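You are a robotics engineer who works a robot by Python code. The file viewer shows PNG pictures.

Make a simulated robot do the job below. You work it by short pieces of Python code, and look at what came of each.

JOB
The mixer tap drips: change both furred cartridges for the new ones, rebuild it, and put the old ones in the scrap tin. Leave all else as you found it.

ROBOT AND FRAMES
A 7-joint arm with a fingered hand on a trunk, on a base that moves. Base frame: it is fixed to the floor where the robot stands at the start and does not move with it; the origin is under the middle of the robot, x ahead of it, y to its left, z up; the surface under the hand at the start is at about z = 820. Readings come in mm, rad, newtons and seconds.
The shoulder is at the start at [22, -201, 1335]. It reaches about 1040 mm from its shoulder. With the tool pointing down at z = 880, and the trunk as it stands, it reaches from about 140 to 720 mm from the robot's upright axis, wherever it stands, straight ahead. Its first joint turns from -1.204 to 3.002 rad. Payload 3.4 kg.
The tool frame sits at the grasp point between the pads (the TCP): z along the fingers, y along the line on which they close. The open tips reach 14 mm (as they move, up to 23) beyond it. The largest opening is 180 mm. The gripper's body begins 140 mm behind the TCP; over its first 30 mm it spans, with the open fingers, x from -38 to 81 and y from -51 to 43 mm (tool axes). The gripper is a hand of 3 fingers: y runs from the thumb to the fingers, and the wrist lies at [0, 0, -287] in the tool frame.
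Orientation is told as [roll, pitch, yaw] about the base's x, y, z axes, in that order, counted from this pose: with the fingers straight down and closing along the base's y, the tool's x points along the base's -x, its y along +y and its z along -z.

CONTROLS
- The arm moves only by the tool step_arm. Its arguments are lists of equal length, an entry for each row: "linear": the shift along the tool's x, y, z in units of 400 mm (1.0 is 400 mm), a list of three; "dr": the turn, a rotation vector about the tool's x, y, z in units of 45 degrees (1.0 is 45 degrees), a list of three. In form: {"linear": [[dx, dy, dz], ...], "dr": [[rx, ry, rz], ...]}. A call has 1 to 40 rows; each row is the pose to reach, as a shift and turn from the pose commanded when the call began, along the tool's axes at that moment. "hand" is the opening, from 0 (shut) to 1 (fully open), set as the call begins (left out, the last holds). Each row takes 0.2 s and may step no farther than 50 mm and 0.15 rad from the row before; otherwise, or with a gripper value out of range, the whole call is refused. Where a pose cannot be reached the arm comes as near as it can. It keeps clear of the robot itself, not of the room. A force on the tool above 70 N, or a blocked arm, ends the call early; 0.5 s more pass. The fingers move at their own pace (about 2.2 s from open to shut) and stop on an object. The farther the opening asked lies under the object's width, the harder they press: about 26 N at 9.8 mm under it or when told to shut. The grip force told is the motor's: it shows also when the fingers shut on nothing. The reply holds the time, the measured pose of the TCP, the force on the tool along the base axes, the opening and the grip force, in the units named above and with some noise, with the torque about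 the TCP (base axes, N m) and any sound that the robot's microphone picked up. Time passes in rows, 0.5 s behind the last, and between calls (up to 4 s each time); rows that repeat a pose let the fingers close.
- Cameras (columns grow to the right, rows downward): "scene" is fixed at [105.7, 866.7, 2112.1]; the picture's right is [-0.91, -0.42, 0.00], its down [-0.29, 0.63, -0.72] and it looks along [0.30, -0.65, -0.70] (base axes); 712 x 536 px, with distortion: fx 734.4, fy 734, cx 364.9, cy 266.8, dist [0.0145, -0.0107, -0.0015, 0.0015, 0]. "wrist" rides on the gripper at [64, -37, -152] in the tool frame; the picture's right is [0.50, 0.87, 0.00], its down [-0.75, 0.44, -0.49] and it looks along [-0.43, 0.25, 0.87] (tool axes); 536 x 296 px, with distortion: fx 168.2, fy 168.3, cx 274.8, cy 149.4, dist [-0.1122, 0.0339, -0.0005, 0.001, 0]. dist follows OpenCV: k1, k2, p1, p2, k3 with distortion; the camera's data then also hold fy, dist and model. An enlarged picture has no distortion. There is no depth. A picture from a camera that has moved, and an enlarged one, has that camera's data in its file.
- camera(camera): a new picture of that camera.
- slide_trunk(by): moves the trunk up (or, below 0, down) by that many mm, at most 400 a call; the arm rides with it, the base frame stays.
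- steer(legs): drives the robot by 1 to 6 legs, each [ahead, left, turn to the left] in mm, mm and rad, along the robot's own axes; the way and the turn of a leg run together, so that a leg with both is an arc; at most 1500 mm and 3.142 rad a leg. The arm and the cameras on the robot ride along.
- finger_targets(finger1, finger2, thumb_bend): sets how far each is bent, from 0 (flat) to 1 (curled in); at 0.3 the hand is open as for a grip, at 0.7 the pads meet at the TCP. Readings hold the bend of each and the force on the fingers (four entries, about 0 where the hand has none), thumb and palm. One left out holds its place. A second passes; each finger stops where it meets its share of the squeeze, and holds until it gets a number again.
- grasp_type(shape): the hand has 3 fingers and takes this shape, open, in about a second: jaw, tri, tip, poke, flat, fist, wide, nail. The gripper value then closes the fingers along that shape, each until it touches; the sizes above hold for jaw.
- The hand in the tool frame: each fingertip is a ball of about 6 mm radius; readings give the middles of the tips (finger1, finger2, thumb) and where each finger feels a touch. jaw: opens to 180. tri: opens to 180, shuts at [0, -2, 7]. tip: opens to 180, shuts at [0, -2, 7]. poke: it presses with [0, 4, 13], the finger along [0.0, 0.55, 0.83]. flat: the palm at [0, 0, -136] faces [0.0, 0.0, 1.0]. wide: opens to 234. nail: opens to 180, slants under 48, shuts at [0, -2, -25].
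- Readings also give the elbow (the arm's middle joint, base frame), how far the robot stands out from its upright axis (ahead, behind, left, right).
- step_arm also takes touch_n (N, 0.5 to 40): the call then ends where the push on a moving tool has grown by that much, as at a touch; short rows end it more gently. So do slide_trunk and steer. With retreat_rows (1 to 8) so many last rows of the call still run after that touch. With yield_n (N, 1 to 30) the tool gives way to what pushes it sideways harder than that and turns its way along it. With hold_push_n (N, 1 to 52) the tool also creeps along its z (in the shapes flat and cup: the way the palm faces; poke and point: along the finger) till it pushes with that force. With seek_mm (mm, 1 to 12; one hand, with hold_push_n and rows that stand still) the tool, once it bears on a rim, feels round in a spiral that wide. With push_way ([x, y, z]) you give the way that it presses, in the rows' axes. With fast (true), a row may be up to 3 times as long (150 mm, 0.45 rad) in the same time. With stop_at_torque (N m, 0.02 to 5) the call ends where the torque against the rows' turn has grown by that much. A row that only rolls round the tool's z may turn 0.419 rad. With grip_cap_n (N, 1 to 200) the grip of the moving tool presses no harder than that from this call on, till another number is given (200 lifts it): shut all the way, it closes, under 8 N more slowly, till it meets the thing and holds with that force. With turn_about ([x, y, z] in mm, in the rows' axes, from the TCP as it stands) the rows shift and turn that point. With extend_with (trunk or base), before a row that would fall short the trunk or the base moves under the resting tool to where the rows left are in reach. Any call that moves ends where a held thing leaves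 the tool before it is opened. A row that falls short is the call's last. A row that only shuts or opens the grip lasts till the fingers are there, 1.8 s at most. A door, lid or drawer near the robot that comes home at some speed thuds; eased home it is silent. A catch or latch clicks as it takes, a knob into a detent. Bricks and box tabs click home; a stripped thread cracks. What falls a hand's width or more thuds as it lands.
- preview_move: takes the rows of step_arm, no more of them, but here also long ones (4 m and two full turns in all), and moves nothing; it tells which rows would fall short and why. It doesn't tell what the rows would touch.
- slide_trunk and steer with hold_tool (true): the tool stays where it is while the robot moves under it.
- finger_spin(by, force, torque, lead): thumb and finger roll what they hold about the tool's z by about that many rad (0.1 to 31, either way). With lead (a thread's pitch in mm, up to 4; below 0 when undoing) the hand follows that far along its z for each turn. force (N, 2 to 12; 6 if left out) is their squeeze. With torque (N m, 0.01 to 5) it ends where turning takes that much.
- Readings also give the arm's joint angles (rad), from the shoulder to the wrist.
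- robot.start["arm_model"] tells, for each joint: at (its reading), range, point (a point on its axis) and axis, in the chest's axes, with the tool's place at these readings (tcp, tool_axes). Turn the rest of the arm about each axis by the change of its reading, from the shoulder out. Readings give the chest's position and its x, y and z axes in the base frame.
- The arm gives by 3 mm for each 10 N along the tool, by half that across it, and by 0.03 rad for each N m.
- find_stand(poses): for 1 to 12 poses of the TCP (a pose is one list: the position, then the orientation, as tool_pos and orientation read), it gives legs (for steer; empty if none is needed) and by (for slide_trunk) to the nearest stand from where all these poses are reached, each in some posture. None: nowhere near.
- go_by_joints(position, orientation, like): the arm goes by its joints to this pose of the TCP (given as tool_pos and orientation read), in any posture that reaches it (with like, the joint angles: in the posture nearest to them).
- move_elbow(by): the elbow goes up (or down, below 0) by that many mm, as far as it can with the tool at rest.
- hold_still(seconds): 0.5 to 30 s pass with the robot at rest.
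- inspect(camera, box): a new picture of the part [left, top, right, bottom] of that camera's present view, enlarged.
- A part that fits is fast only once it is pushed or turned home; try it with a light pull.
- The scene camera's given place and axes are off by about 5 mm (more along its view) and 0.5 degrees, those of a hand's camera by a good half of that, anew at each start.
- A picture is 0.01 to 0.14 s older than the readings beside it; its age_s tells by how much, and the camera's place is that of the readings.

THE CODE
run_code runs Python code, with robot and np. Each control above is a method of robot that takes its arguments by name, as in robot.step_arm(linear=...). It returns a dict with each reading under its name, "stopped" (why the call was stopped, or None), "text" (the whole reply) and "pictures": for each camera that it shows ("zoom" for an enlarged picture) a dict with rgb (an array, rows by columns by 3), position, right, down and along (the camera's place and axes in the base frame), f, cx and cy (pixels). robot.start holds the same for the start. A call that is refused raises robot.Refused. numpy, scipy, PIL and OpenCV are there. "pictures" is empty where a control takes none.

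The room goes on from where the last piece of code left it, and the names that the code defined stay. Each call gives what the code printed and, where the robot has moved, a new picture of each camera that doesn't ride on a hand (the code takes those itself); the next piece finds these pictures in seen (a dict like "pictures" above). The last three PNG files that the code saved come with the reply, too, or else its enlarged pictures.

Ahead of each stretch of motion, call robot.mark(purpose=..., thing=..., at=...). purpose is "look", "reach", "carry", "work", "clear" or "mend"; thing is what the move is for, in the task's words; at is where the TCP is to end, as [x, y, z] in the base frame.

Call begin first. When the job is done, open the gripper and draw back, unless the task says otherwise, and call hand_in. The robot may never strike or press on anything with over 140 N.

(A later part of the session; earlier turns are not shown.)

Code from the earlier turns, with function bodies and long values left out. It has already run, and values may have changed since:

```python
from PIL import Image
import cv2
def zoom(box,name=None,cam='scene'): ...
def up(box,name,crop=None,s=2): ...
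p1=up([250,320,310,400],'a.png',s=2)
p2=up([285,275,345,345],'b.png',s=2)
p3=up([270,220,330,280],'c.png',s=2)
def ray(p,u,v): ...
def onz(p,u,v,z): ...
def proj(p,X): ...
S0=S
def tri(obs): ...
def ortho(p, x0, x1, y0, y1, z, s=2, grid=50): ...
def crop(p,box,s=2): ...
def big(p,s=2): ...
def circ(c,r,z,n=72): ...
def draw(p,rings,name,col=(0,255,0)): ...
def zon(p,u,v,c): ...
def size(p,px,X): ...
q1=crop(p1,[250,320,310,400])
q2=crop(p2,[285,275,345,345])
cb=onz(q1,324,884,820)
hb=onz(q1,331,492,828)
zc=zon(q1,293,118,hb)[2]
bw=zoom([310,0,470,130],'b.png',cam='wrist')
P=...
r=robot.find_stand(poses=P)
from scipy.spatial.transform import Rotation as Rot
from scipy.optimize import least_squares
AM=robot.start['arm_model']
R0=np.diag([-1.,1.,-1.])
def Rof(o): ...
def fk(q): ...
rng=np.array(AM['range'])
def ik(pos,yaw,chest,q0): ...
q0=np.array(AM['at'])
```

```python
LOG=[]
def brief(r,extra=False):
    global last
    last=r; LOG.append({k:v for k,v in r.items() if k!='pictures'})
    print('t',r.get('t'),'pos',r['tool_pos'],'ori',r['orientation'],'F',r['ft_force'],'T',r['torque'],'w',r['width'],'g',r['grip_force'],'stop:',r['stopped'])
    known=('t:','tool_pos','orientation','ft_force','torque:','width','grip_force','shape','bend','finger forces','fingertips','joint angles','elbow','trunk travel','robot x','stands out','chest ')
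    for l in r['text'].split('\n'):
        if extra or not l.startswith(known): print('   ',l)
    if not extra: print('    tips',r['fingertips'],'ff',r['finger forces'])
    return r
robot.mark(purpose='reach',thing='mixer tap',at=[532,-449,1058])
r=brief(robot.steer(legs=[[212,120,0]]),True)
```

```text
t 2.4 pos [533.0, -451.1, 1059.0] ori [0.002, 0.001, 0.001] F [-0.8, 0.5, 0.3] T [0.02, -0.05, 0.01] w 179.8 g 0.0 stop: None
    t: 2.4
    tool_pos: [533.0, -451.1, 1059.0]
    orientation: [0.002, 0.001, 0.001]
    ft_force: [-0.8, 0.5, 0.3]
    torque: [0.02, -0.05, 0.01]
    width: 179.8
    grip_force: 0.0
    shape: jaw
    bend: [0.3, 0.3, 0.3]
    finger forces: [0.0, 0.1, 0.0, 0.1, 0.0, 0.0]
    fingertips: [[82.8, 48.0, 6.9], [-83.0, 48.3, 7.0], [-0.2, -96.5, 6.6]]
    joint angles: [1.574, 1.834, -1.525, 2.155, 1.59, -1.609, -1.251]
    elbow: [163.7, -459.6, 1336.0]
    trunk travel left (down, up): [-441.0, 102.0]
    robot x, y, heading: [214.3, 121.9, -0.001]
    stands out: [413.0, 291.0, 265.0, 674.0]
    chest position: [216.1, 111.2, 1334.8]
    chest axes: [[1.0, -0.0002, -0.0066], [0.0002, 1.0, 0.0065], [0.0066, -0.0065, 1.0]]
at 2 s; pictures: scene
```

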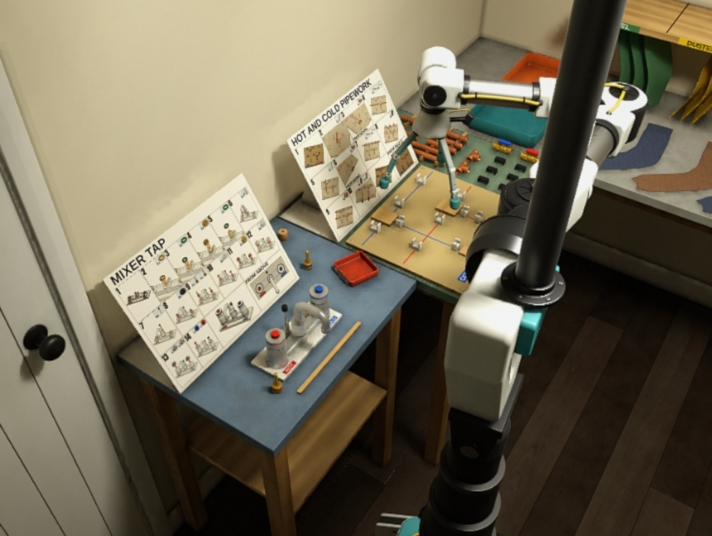

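```python
YAW=0.52
def rows_from(pts,Rs,st=None):
    st=st or last
    p0=np.array(st['tool_pos'],float); Rc=Rof(st['orientation'])
    lin=[(Rc.T@(np.array(p)-p0)/400).tolist() for p in pts]
    dr=[(Rot.from_matrix(Rc.T@R).as_rotvec()/(np.pi/4)).tolist() for R in Rs]
    return lin,dr
def path(p0,wps,vmax=40,acc=12,rad=25,vend=None):
    P=[np.array(p0,float)]+[np.array(w,float) for w in wps]
    P=[P[0]]+[b for a,b in zip(P,P[1:]) if np.linalg.norm(b-a)>1e-6]
    if len(P)==1: return [P[0]]
    pts=[P[0]]
    for i in range(1,len(P)-1):
        a,b,c=P[i-1],P[i],P[i+1]; la,lc=np.linalg.norm(b-a),np.linalg.norm(c-b)
        r=min(rad,la*(0.5 if i>1 else 0.9),lc*(0.5 if i<len(P)-2 else 0.9))
        s=b+(a-b)/la*r; e=b+(c-b)/lc*r
        for t in np.linspace(0,1,12): pts.append((1-t)**2*s+2*t*(1-t)*b+t*t*e)
    pts.append(P[-1]); pts=np.array(pts)
    s=np.r_[0,np.cumsum(np.linalg.norm(np.diff(pts,axis=0),axis=1))]; L=s[-1]
    ss=np.linspace(0,L,400); m=(ss[1:]+ss[:-1])/2
    v=np.minimum(vmax,np.minimum(np.sqrt(2*acc*m),np.sqrt(2*acc*(L-m))))
    T=np.r_[0,np.cumsum(np.diff(ss)/v)]; n=max(1,int(np.ceil(T[-1])))
    sq=np.interp(np.arange(1,n+1)/n*T[-1],T,ss)
    return [np.array([np.interp(q,s,pts[:,k]) for k in range(3)]) for q in sq]
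def go(wps,yaw=None,w=None,vmax=40,acc=12,rad=25,hold=0,show=True,ori=None,**kw):
    yaw=YAW if yaw is None else yaw
    pts=path(last['tool_pos'],wps,vmax,acc,rad)
    Rc=Rof(last['orientation']); Rt=Rof([0,0,yaw] if ori is None else ori); rv=Rot.from_matrix(Rt@Rc.T).as_rotvec()
    n=len(pts); need=int(np.ceil(np.linalg.norm(rv)*1.5/0.14))
    if need>n: pts=pts+[pts[-1]]*(need-n); n=need
    Rs=[Rot.from_rotvec(rv*(3*t*t-2*t**3)).as_matrix()@Rc for t in np.arange(1,n+1)/n]
    pts=pts+[pts[-1]]*hold; Rs=Rs+[Rs[-1]]*hold
    lin,dr=rows_from(pts,Rs)
    if w is not None: kw['hand']=float(np.clip(w/180,0,1))
    r=robot.step_arm(linear=lin,dr=dr,**kw)
    return brief(r)
robot.mark(purpose='reach',thing='cold cap',at=[680,-143,975])
r=go([[600,-260,1040],[680,-143,975]],w=40,rad=80)
print(r['joint angles'],r['pictures'].keys())
wz=zoom([195,70,355,230],'a.png',cam='wrist')
w1=robot.camera(camera='wrist')['pictures']['wrist']; Image.fromarray(big(w1)['rgb']).save('b.png')
sz=zoom([265,195,385,325],'c.png')
```

```text
t 6.0 pos [678.6, -143.0, 976.0] ori [0.001, 0.003, 0.519] F [0.1, -0.8, -0.9] T [0.02, -0.01, -0.01] w 38.7 g 0.0 stop: None
    joints allow a turn about the tool's z of: [4.014, -1.92]
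    tips [[22.2, 12.7, 7.4], [-21.9, 13.5, 6.0], [-0.3, -26.5, 6.7]] ff [0.0, 0.1, 0.0, 0.0, 0.0, 0.0]
[1.478, 1.107, -1.651, 2.217, 1.429, -1.466, -0.97] dict_keys([])
at 6 s; pictures: scene, a.png, b.png, c.png
```

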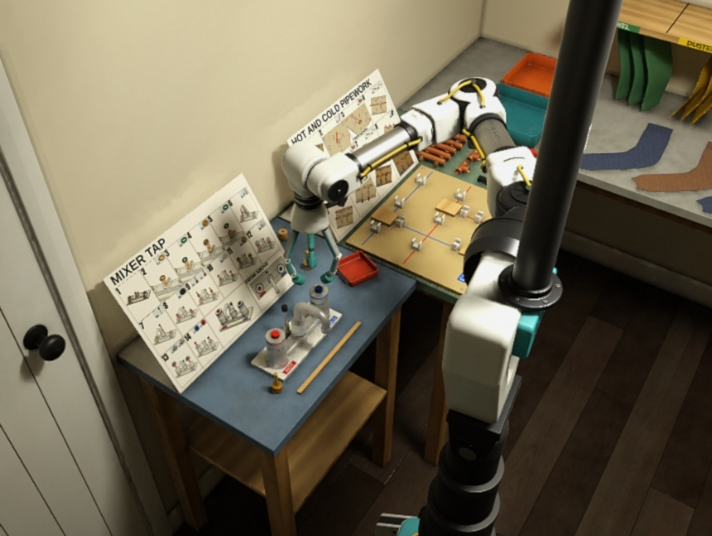

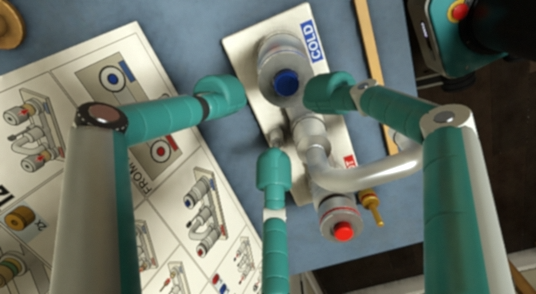

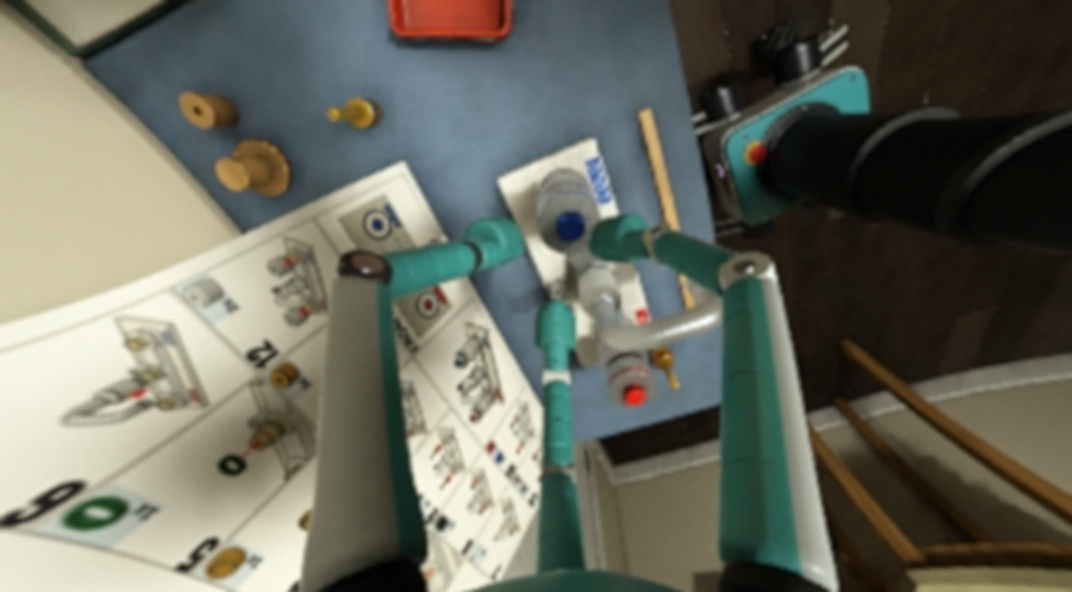

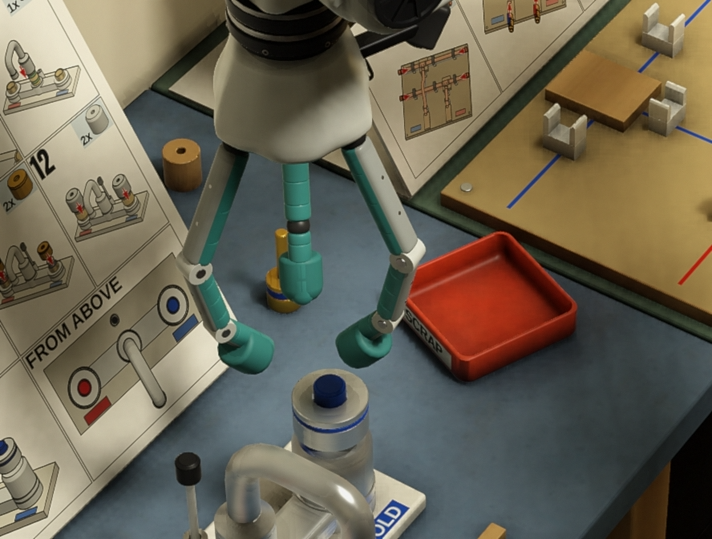

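```python
def tipsW(st=None):
    st=st or last; return np.array(st['tool_pos'])+np.array(st['fingertips'])@Rof(st['orientation']).T
def balls(p,C,r=6,im=None,col=(255,0,255)):
    im=p['rgb'].copy() if im is None else im
    for c in C:
        u,v=proj(p,c)[0]; d=np.array(c)-p['position']; n=d/np.linalg.norm(d)
        a=np.cross(n,[0.3,0.2,1]);a/=np.linalg.norm(a);b=np.cross(n,a)
        t=np.linspace(0,2*np.pi,30)
        for uu,vv in proj(p,c+r*(np.outer(np.cos(t),a)+np.outer(np.sin(t),b))): cv2.circle(im,(int(round(uu)),int(round(vv))),1,col,-1)
    return im
wz=big(zoom([245,100,315,165],cam='wrist'),2); st1=last; wz1=wz
sz=big(zoom([283,240,343,305]),2); sz1=sz
T=tipsW(); print(T.round(1))
Image.fromarray(balls(wz,T)).save('a.png'); Image.fromarray(balls(sz,T)).save('b.png')
wz1b=big(zoom([255,75,315,125],cam='wrist'),2); Image.fromarray(wz1b['rgb']).save('c.png')
```

```text
[[ 653.  -143.   968.7]
 [ 690.9 -120.4  969.9]
 [ 692.  -165.9  969.3]]
at 6 s; pictures: a.png, b.png, c.png
```

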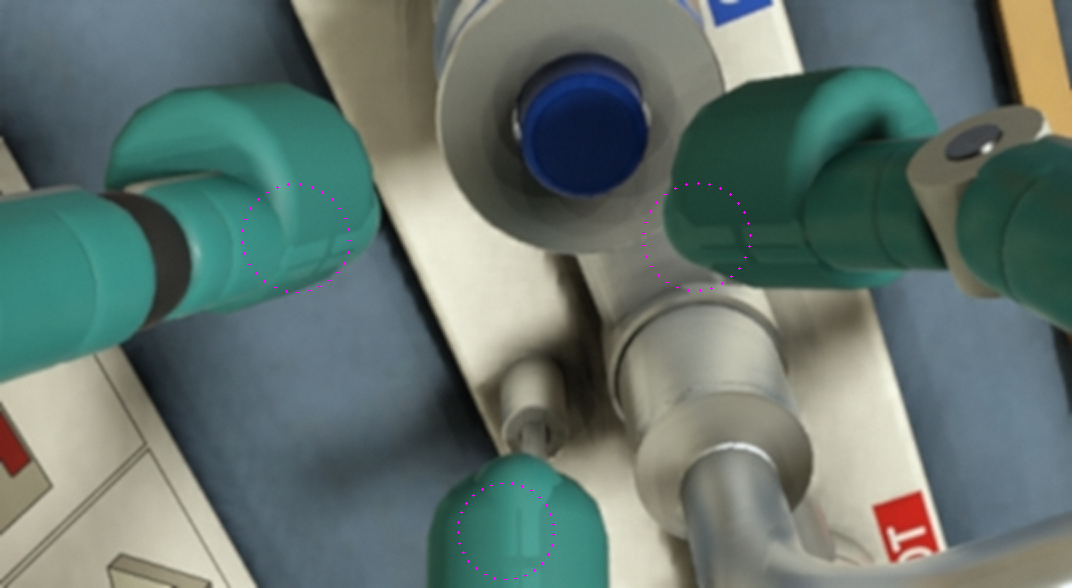

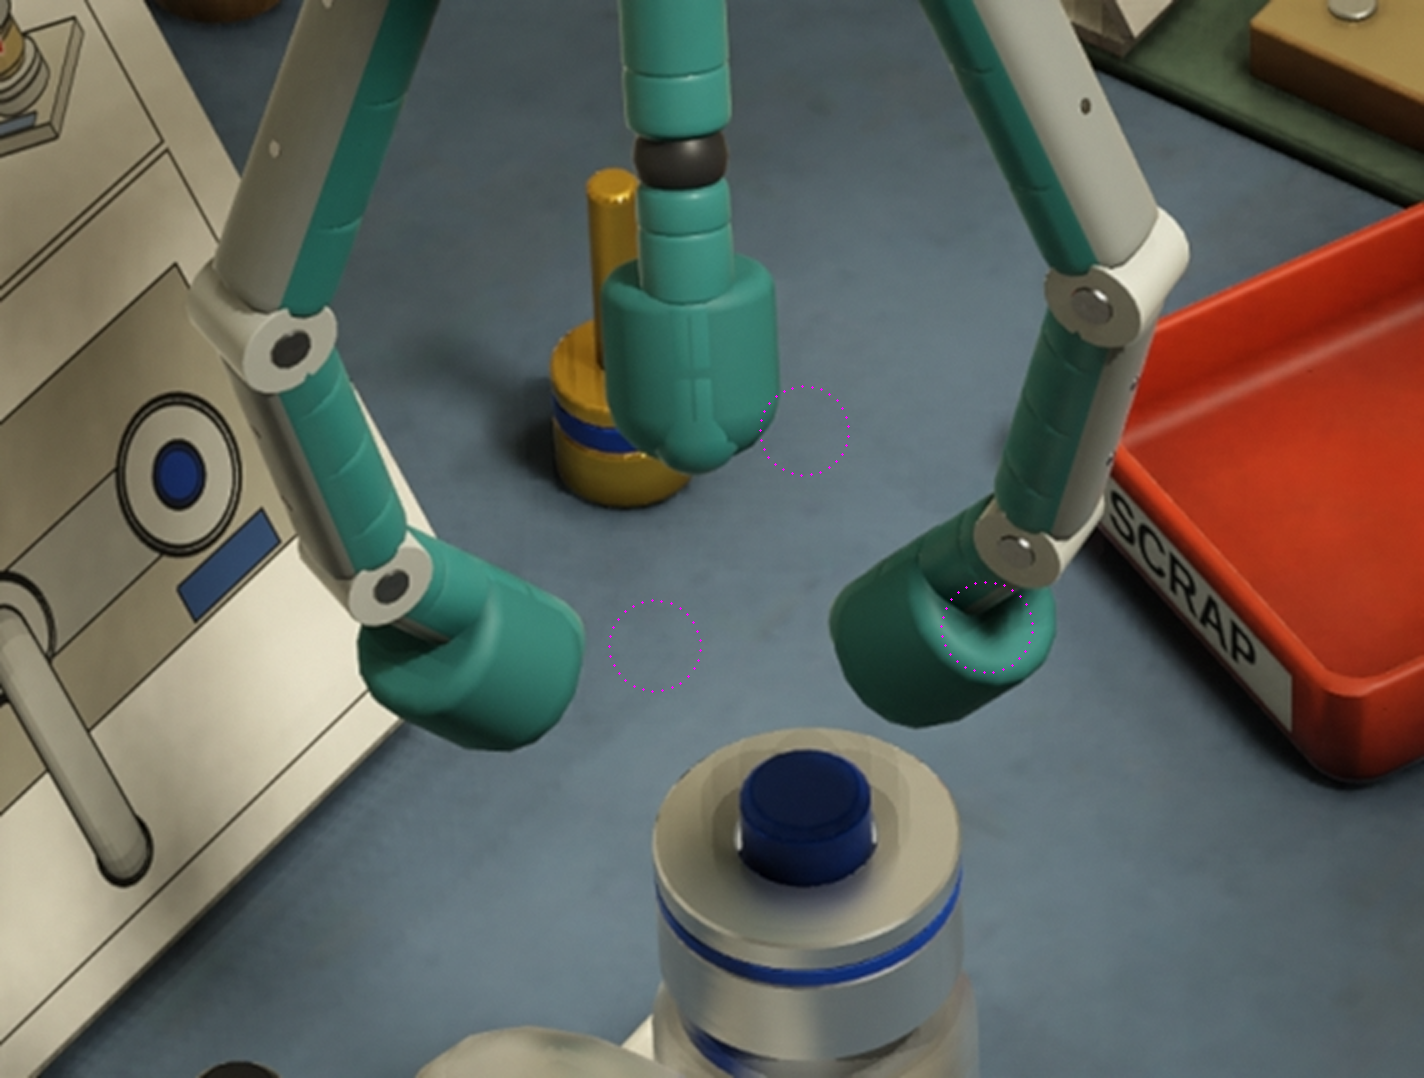

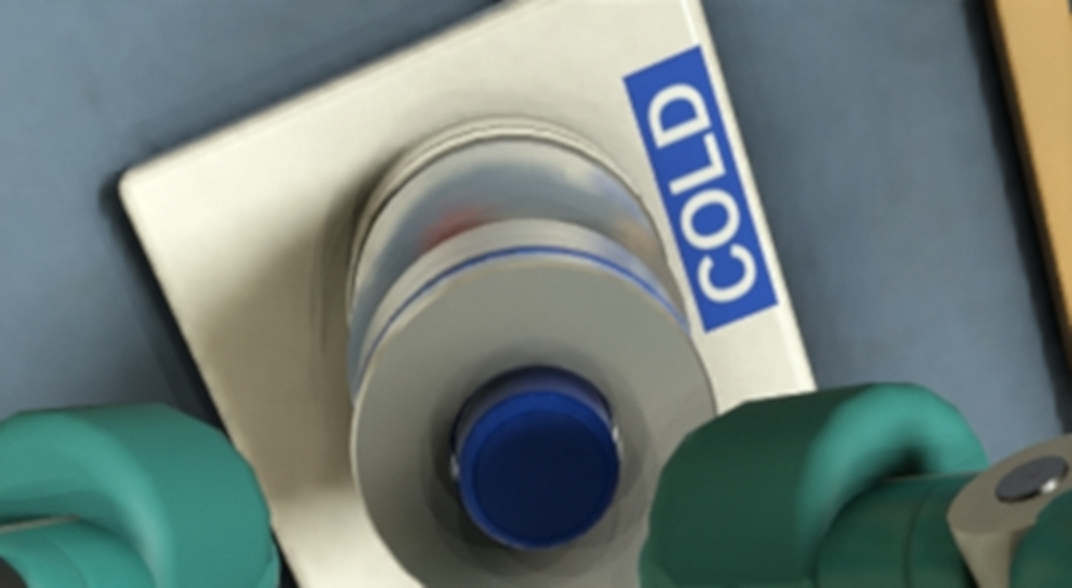

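```python
wA=big(zoom([295,155,345,210],cam='wrist'),2); Image.fromarray(wA['rgb']).save('a.png')
wB=big(zoom([160,40,215,92],cam='wrist'),2); Image.fromarray(wB['rgb']).save('b.png')
wC=big(zoom([285,45,340,100],cam='wrist'),2); Image.fromarray(wC['rgb']).save('c.png')
```

```text
at 6 s; pictures: a.png, b.png, c.png
```

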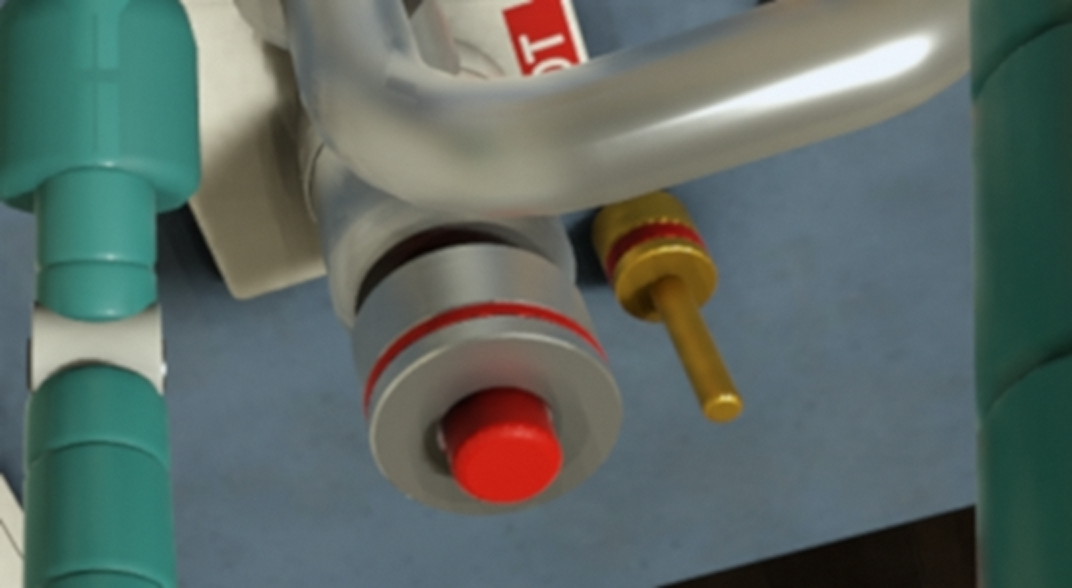

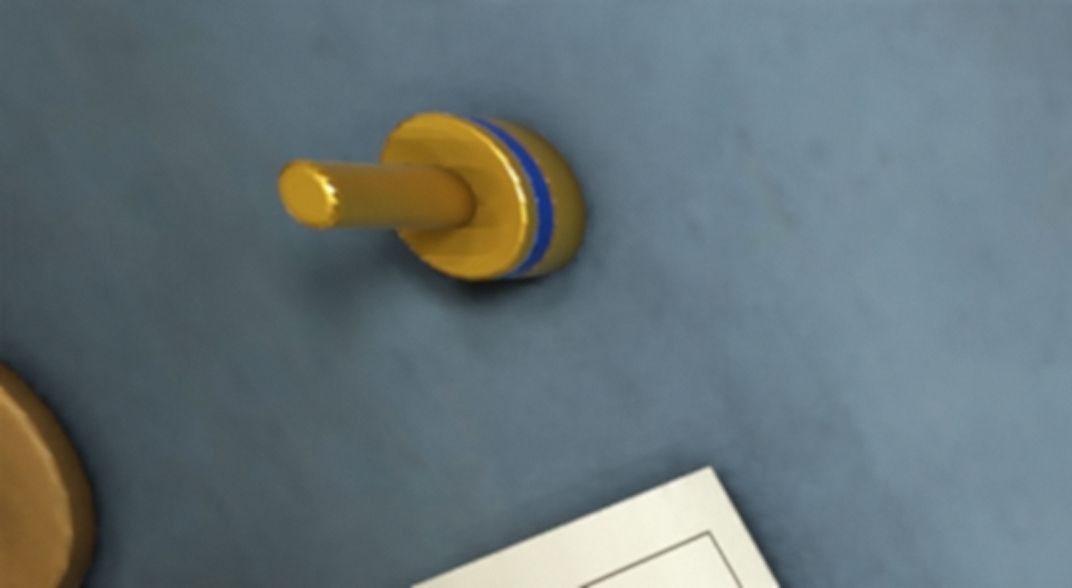

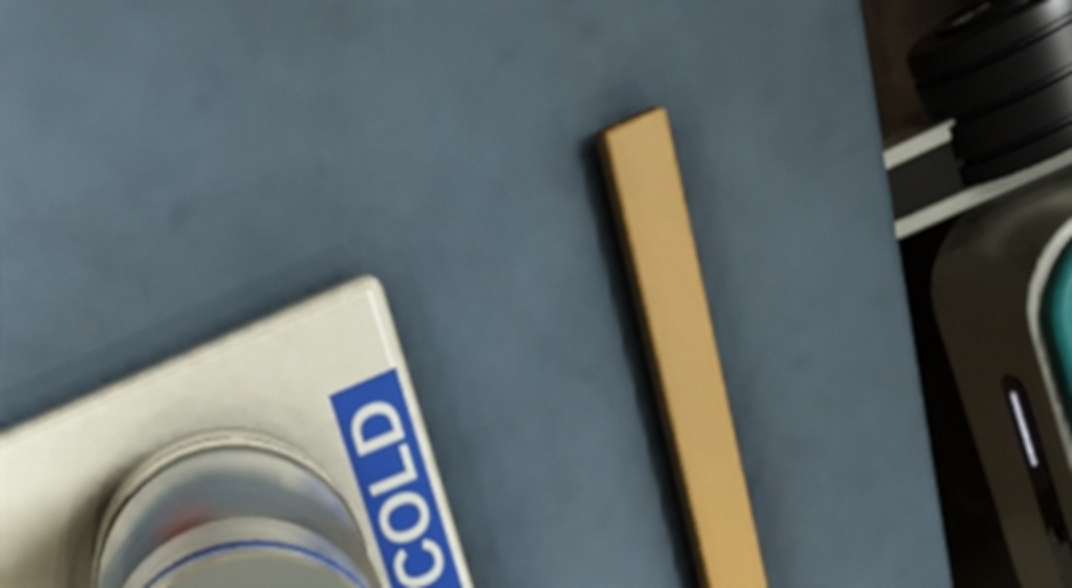

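```python
sA=big(zoom([255,325,330,400]),2); Image.fromarray(sA['rgb']).save('a.png')
sB=big(zoom([275,268,365,338]),2); Image.fromarray(sB['rgb']).save('b.png')
```

```text
at 6 s; pictures: a.png, b.png
```

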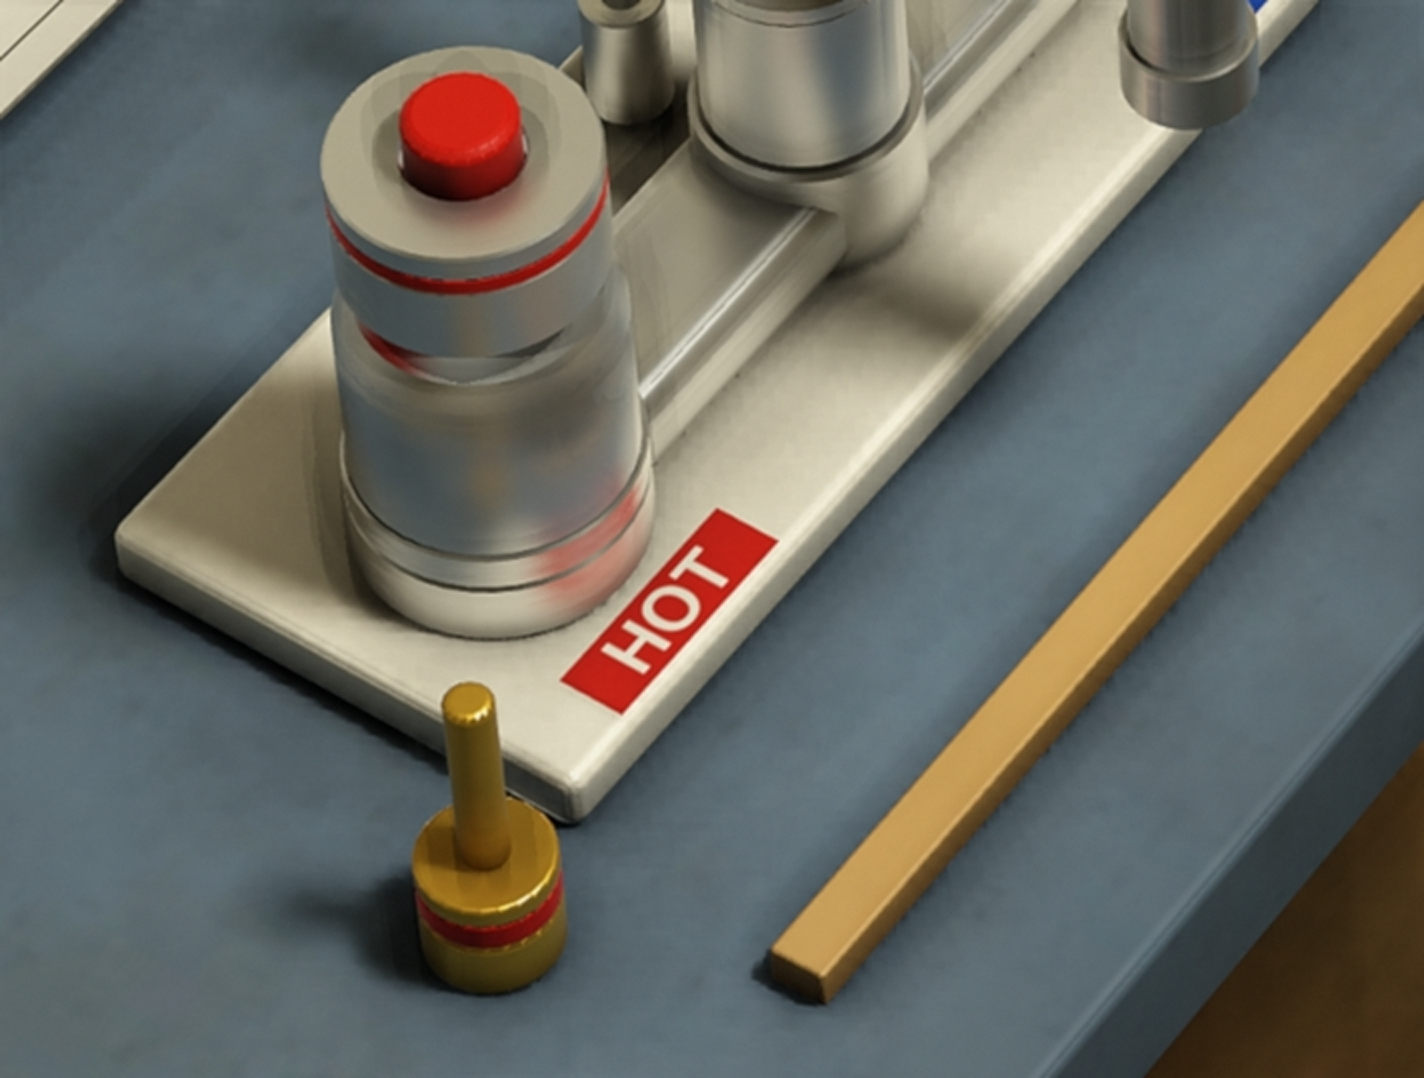

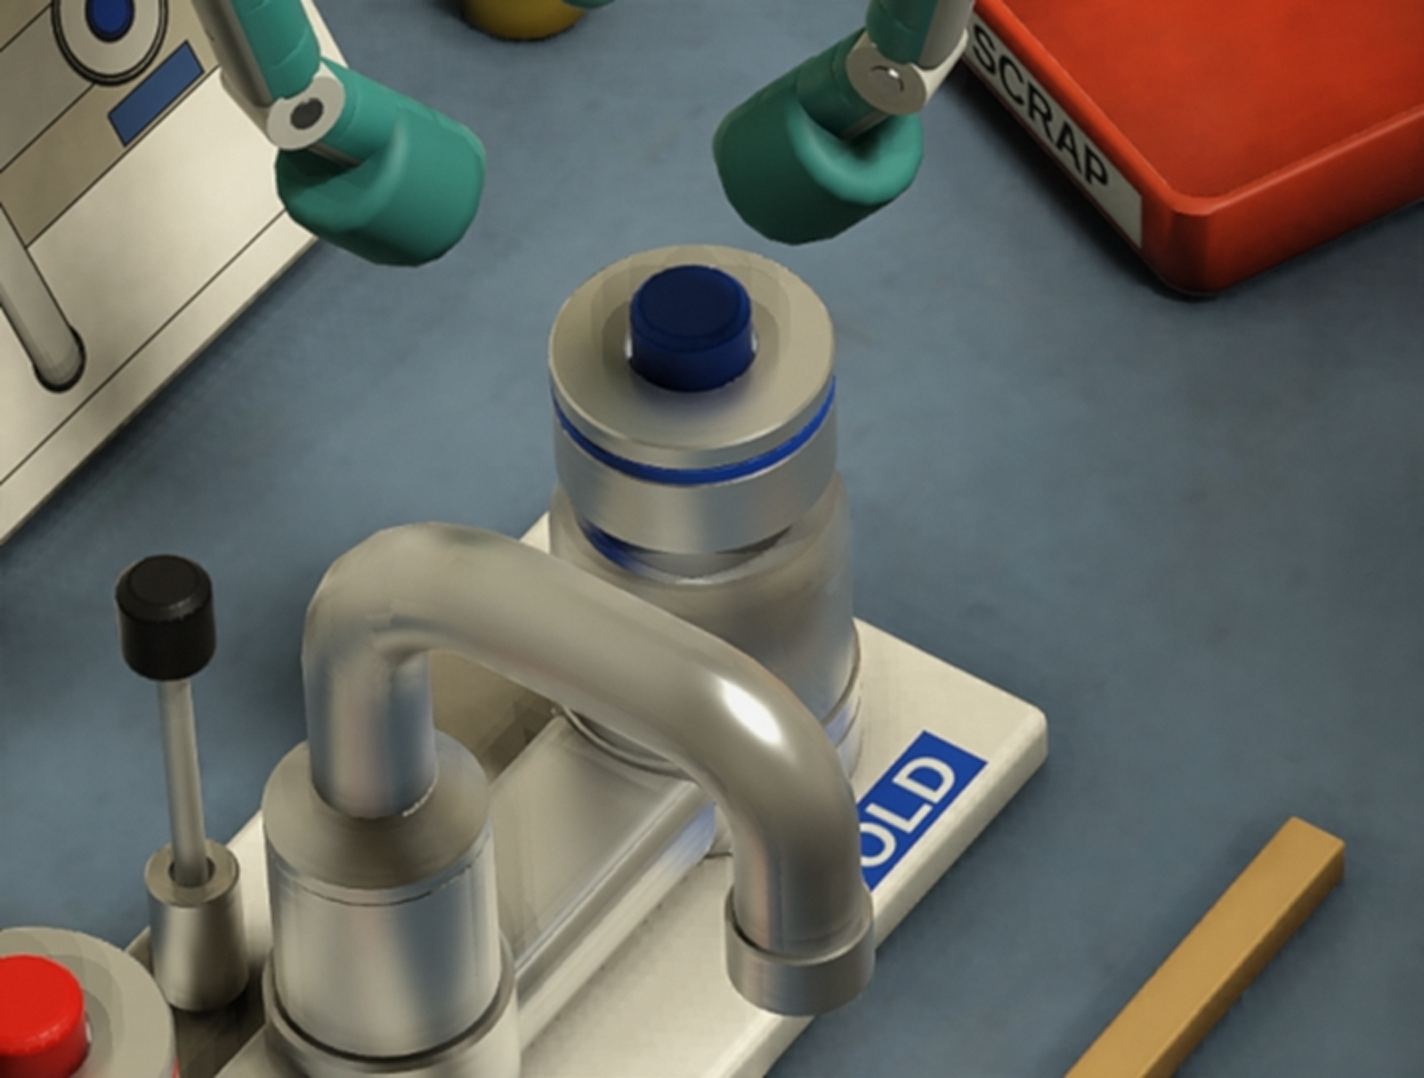

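```python
q3=crop(p3,[270,220,330,280])
for p in (wz1,wz1b,wA,wB,wC): p['Rt']=Rof(st1['orientation'])
CAL=np.zeros(12)
def cor(p,cal=None):
    cal=CAL if cal is None else cal
    q=dict(p)
    if 'Rt' in p:
        dp=p['Rt']@cal[6:9]; R=Rot.from_rotvec(p['Rt']@cal[9:12]).as_matrix()
    else:
        dp=cal[0:3]; R=Rot.from_rotvec(cal[3:6]).as_matrix()
    q['position']=np.array(p['position'])+dp
    for k in ('right','down','along'): q[k]=R@np.array(p[k])
    return q
OBS={'ccap':[(sB,690,309),(wz1b,540,469),(wz1,585,134)],
 'chandle':[(sB,691,349),(wz1,581,106)],
 'hcap':[(sA,461,119),(wA,507,461)],
 'hstem':[(sA,468,703),(wA,723,407)],
 'cstem':[(q3,485,382),(wB,307,193)],
 'cl1':[(sB,926,731),(wC,330,396),(wz1b,624,77)],
 'cl2':[(sB,987,763),(wC,396,368),(wz1b,699,45)],
 'hl1':[(sA,717,508),(wA,503,10)],
 'st1':[(sB,1295,817),(wC,605,131)],
 'st2':[(sB,1344,843),(wC,665,106)]}
names=list(OBS)
T1=tipsW(st1)
FIX=[(T1[2],sz1,701,428),(T1[1],sz1,541,643),(T1[0],sz1,875,625),(T1[2],wz1,327,215),(T1[0],wz1,717,210),(T1[1],wz1,523,502)]
def res(x):
    cal=x[:12]; X=x[12:].reshape(-1,3); out=[]
    for n,Xi in zip(names,X):
        for p,u,v in OBS[n]: out+=list((proj(cor(p,cal),Xi)[0]-[u,v])/(2.0 if n!='chandle' else 6))
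    for Xi,p,u,v in FIX: out+=list((proj(cor(p,cal),Xi)[0]-[u,v])/5.0)
    D=dict(zip(names,X))
    out+=[(D['ccap'][2]-D['hcap'][2])/.3,(D['cstem'][2]-D['hstem'][2])/.3,(D['cl1'][2]-D['hl1'][2])/.3,(D['cl1'][2]-D['cl2'][2])/.3,(D['st1'][2]-D['st2'][2])/.3]
    out+=list((D['ccap'][:2]-D['chandle'][:2])/.3)
    out+=list(cal[0:3]/5)+list(cal[3:6]/0.008)+list(cal[6:9]/3)+list(cal[9:12]/0.005)
    return np.array(out)
x0=np.r_[np.zeros(12),np.array([tri(OBS[n])[0] for n in names]).ravel()]
s=least_squares(res,x0,x_scale='jac'); CAL=s.x[:12]; print(CAL.round(4)); print(s.fun.round(1))
PT=dict(zip(names,s.x[12:].reshape(-1,3)))
for n in names: print(n,PT[n].round(1))
print(np.linalg.norm(PT['ccap']-PT['hcap']))
```

```text
[-7.0230e-01 -2.0185e+00  1.8327e+00 -3.4000e-03  1.0300e-02 -9.0000e-04
 -2.0630e+00 -1.5489e+00 -2.9196e+00 -4.0000e-04 -6.3000e-03  2.0000e-04]
[ 0.3  0.1 -0.4 -0.6  0.1  0.5  0.4  0.6  0.1  1.3 -0.2 -0.2  0.3 -0.
 -0.1 -0.1  0.1  0.  -0.1  0.2 -0.  -0.1 -0.4  0.1  0.1 -0.4  0.1  0.
  0.2 -0.2 -0.5 -0.   0.4  0.2  0.1  0.1 -0.2  0.1 -0.3 -0.2  0.3 -0.1
  0.7  0.1 -0.5  0.5 -1.3 -0.2  0.4 -0.2  0.1  0.1 -0.8 -0.7  0.3  0.1
  1.   0.2  0.2  0.1 -0.   0.1 -0.2  0.   0.5 -0.1 -0.4  0.4 -0.4  1.3
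 -0.1 -0.7 -0.5 -1.  -0.1 -1.3  0. ]
ccap [ 666.4 -145.6  927.5]
chandle [ 666.4 -145.7  918.3]
hcap [689.3  12.3 927.4]
hstem [657.3  74.1 877.8]
cstem [ 773.8 -288.9  877.8]
cl1 [ 637.9 -161.4  833. ]
cl2 [ 626.5 -159.7  833. ]
hl1 [661.   -3.5 833.1]
st1 [ 581.5 -173.5  828. ]
st2 [ 572.3 -171.9  828.1]
159.52385586651664
at 6 s; pictures: none, as the robot has not moved
```

```python
def wzoom(box,s=2):
    p=big(zoom(box,cam='wrist'),s); p['Rt']=Rof(last['orientation']); return cor(p)
def szoom(box,s=2): return cor(big(zoom(box),s))
def save(p,n): Image.fromarray(p['rgb']).save(n)
def sat(X,half=35,s=1.5):
    u,v=proj(cor(S0),X)[0]; return szoom([int(u-half),int(v-half),int(u+half),int(v+half)],s)
C=np.array([666.4,-145.6]); Hh=np.array([689.3,12.3]); YC=0.17; YH=0.70; YAW=YC
robot.mark(purpose='reach',thing='cold cap',at=[*C,931])
r=go([[*C,958],[*C,942]],w=26,rad=10)
d=C-np.array(r['tool_pos'][:2]); print(d)
r=go([[*C,929]],vmax=2.5,acc=3,touch_n=2.5)
save(sat([*C,925]),'a.png'); save(wzoom([245,100,315,165]),'b.png')
```

```text
t 7.4 pos [667.2, -144.1, 942.9] ori [-0.001, -0.006, 0.174] F [-0.3, -0.4, 0.5] T [0.0, 0.03, 0.04] w 25.6 g 0.1 stop: None
    joints allow a turn about the tool's z of: [3.665, -2.269]
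    tips [[16.7, 9.3, 7.0], [-17.1, 10.3, 6.7], [-0.4, -18.9, 6.8]] ff [0.0, 0.0, 0.0, 0.0, 0.0, 0.0]
[-0.8 -1.5]
t 9.2 pos [666.4, -144.9, 933.4] ori [0.0, 0.006, 0.168] F [-0.2, -0.1, 1.4] T [-0.01, 0.01, -0.02] w 26.2 g 0.1 stop: stopped in row 7: the force on the tool changed by as much as was asked; the commanded pose now lies on the row's line, as far along as the tool got
    touch: [[16.0, 11.3, 14.2], [-17.2, 9.0, 14.3], -]
    joints allow a turn about the tool's z of: [3.665, -2.269]
    stopped in row 7: the force on the tool changed by as much as was asked; the commanded pose now lies on the row's line, as far along as the tool got
    tips [[16.7, 9.3, 7.0], [-16.1, 10.3, 6.8], [-0.4, -18.9, 6.8]] ff [0.6, 0.5, 0.0, 0.1, 0.0, 0.0]
at 9 s; pictures: scene, a.png, b.png
```

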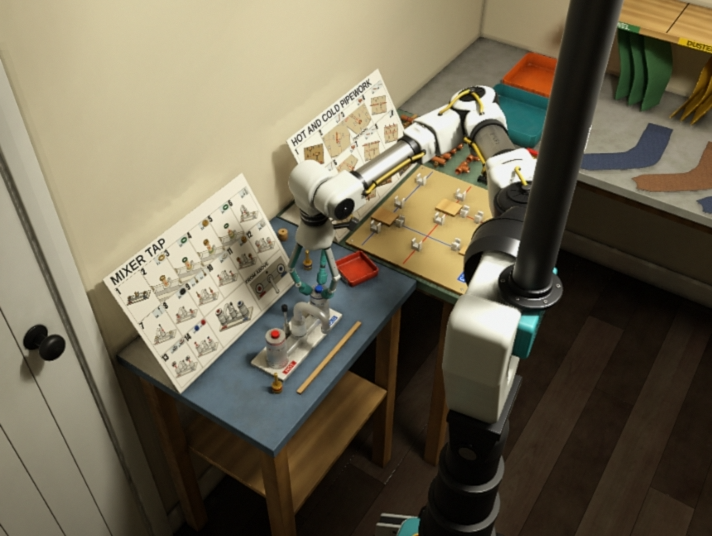

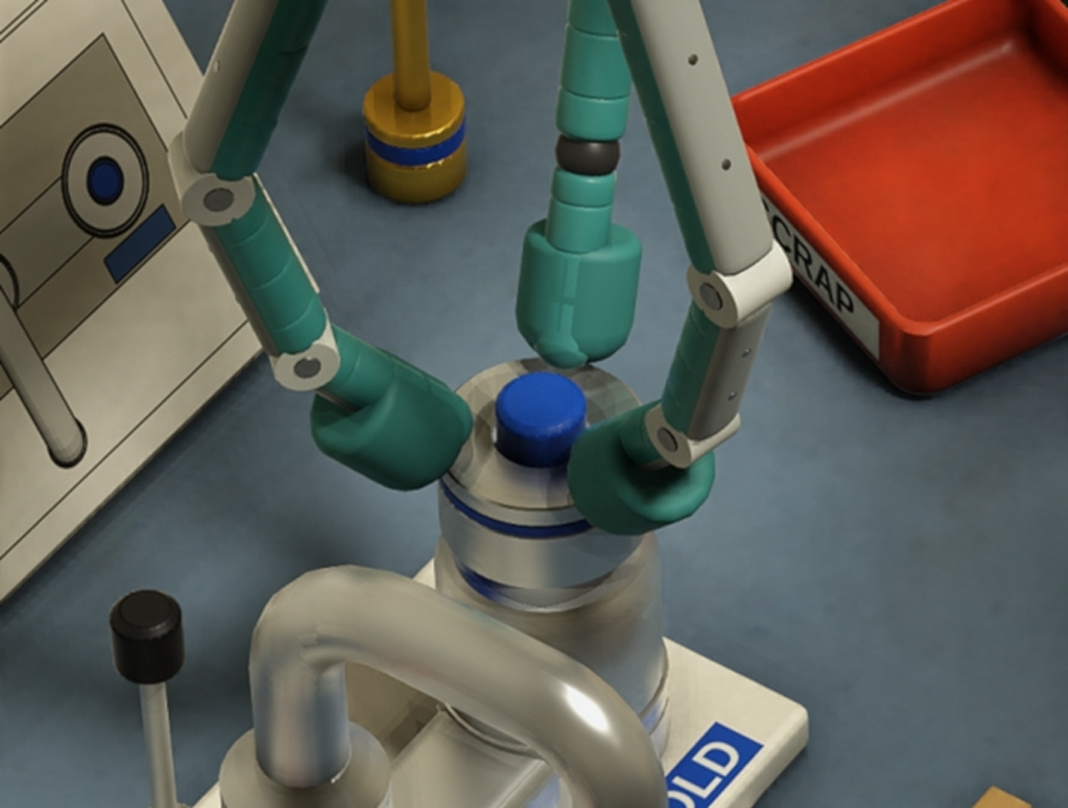

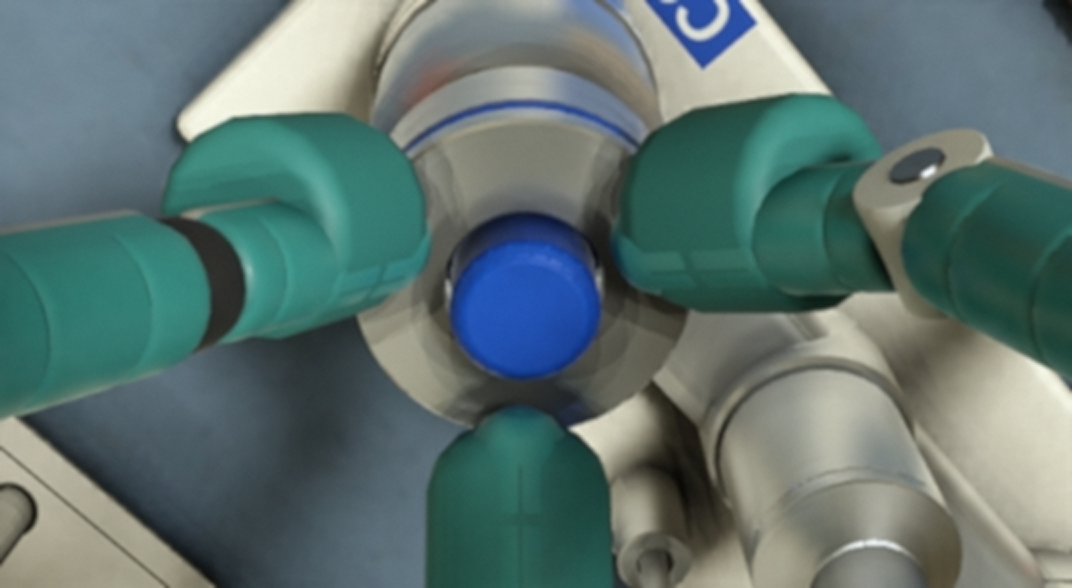

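```python
def rows(pts,w=None,ori=None,yaw=None,**kw):
    Rt=Rof([0,0,YAW if yaw is None else yaw] if ori is None else ori)
    lin,dr=rows_from(pts,[Rt]*len(pts))
    if w is not None: kw['hand']=float(np.clip(w/180,0,1))
    return brief(robot.step_arm(linear=lin,dr=dr,**kw))
def stay(n=3,w=None,**kw):
    if w is not None: kw['hand']=float(np.clip(w/180,0,1))
    return brief(robot.step_arm(linear=[[0,0,0]]*n,dr=[[0,0,0]]*n,**kw))
def centre(st=None):
    T=tipsW(st); A=2*(T[1:,:2]-T[0,:2]); b=(T[1:,:2]**2).sum(1)-(T[0,:2]**2).sum()
    c=np.linalg.solve(A,b); return c.round(2),round(float(2*np.linalg.norm(T[0,:2]-c)-12),1),round(float(T[:,2].mean()),1)
robot.mark(purpose='reach',thing='cold handle',at=[*C,915])
r=rows([[*C,934],[*C,934],[*C,932],[*C,925],[*C,918],[*C,915]],w=54)
r=stay(4,w=0,grip_cap_n=20)
print(centre())
save(sat([*C,915]),'a.png'); save(wzoom([240,95,320,170]),'b.png')
```

```text
t 10.8 pos [667.1, -145.3, 914.5] ori [0.002, -0.004, 0.167] F [0.1, 0.1, 0.1] T [0.01, -0.02, 0.0] w 53.3 g 0.0 stop: None
    joints allow a turn about the tool's z of: [3.665, -2.269]
    tips [[28.5, 16.9, 7.4], [-28.3, 16.7, 8.2], [0.3, -32.9, 7.8]] ff [0.0, 0.0, 0.0, 0.0, 0.0, 0.0]
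t 13.0 pos [666.4, -145.2, 914.2] ori [0.003, -0.004, 0.165] F [-0.6, -2.1, -0.1] T [0.02, 0.02, -0.02] w 36.4 g 19.8 stop: None
    mean force: [-0.11, -0.63, 0.19]
    touch: [[18.0, 11.0, 7.7], [-18.0, 12.0, 6.6], [0.0, -18.9, 6.4]]
    joints allow a turn about the tool's z of: [3.665, -2.269]
    tips [[21.3, 12.6, 7.1], [-20.5, 12.4, 6.9], [0.4, -22.3, 6.3]] ff [18.6, 18.4, 0.0, 0.0, 20.3, 0.0]
(array([ 665.75, -143.89]), 35.4, 907.4)
at 13 s; pictures: scene, a.png, b.png
```

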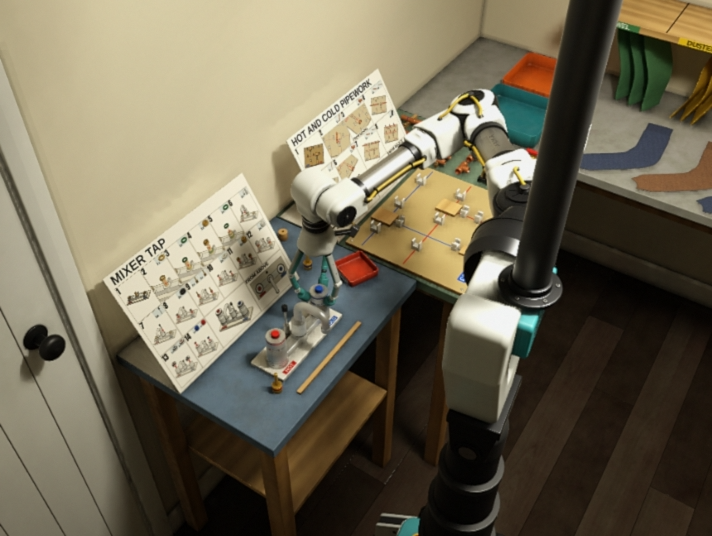

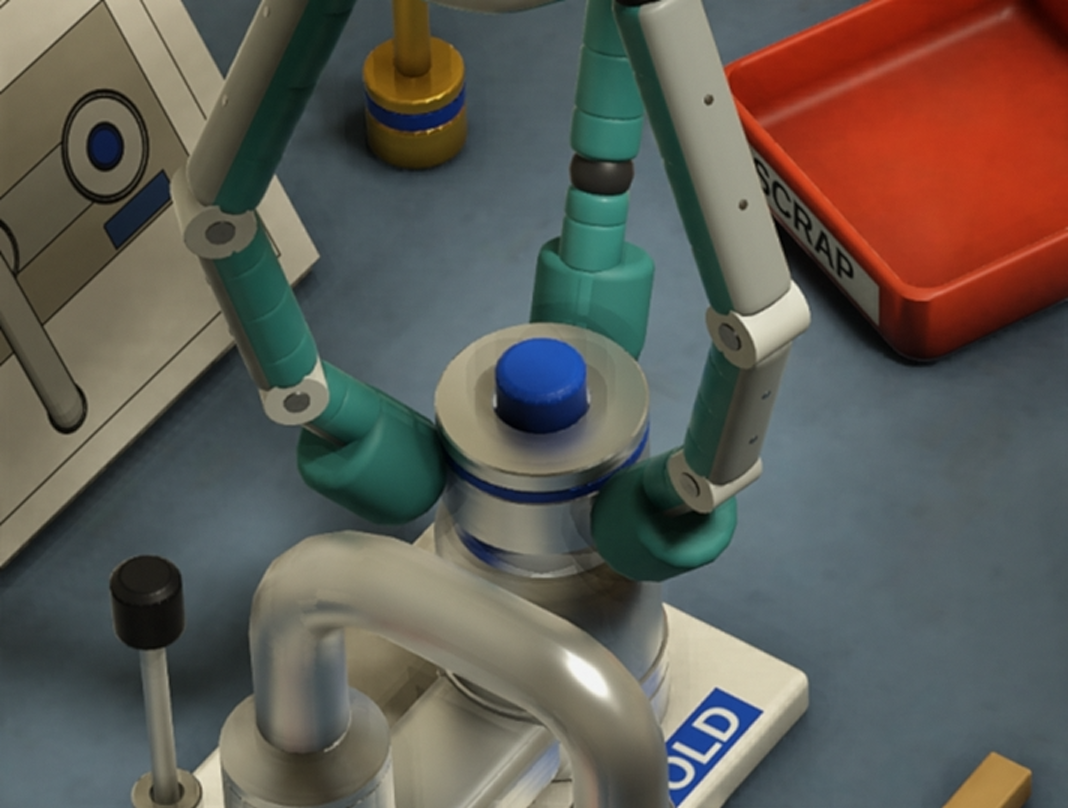

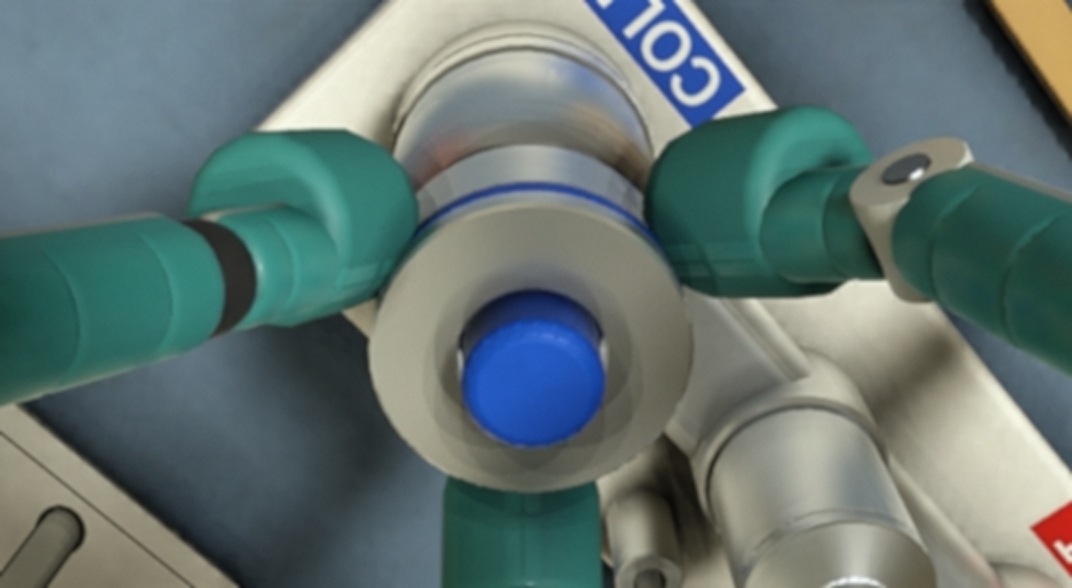

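```python
wv=wzoom([240,95,320,170]); print(onz(wv,533,383,928.3).round(1),onz(wv,530,346,919.2).round(1))
G={}; G['c_handle']=dict(last)
def rel(dzs,**kw):
    # straight up/down in the base frame from the commanded pose
    Rc=Rof(last['orientation'])
    lin=[(Rc.T@(np.array([0,0,d]) if np.isscalar(d) else np.array(d))/400).tolist() for d in dzs]
    if 'w' in kw: kw['hand']=float(np.clip(kw.pop('w')/180,0,1))
    return brief(robot.step_arm(linear=lin,dr=[[0,0,0]]*len(lin),**kw))
robot.mark(purpose='work',thing='cold handle',at=[*C,940])
r=rel([1.5,3,5,7,9,12,15,19,23,26],touch_n=22)
save(sat([*C,915]),'a.png'); save(wzoom([240,85,320,170]),'b.png')
```

```text
[ 666.2 -146.6  928.3] [ 665.9 -147.1  919.2]
t 16.1 pos [666.7, -146.4, 941.2] ori [0.002, -0.004, 0.167] F [0.4, -0.4, -0.3] T [-0.03, -0.02, -0.02] w 36.6 g 20.3 stop: None
    touch: [[18.3, 11.3, 7.0], [-18.0, 11.5, 6.6], [0.3, -19.9, 5.6]]
    joints allow a turn about the tool's z of: [3.665, -2.269]
    heard: pop
    tips [[21.3, 12.6, 7.1], [-20.3, 12.1, 6.7], [0.4, -22.3, 6.3]] ff [19.3, 19.9, 0.1, 0.0, 19.5, 0.0]
at 16 s; pictures: scene, a.png, b.png
```

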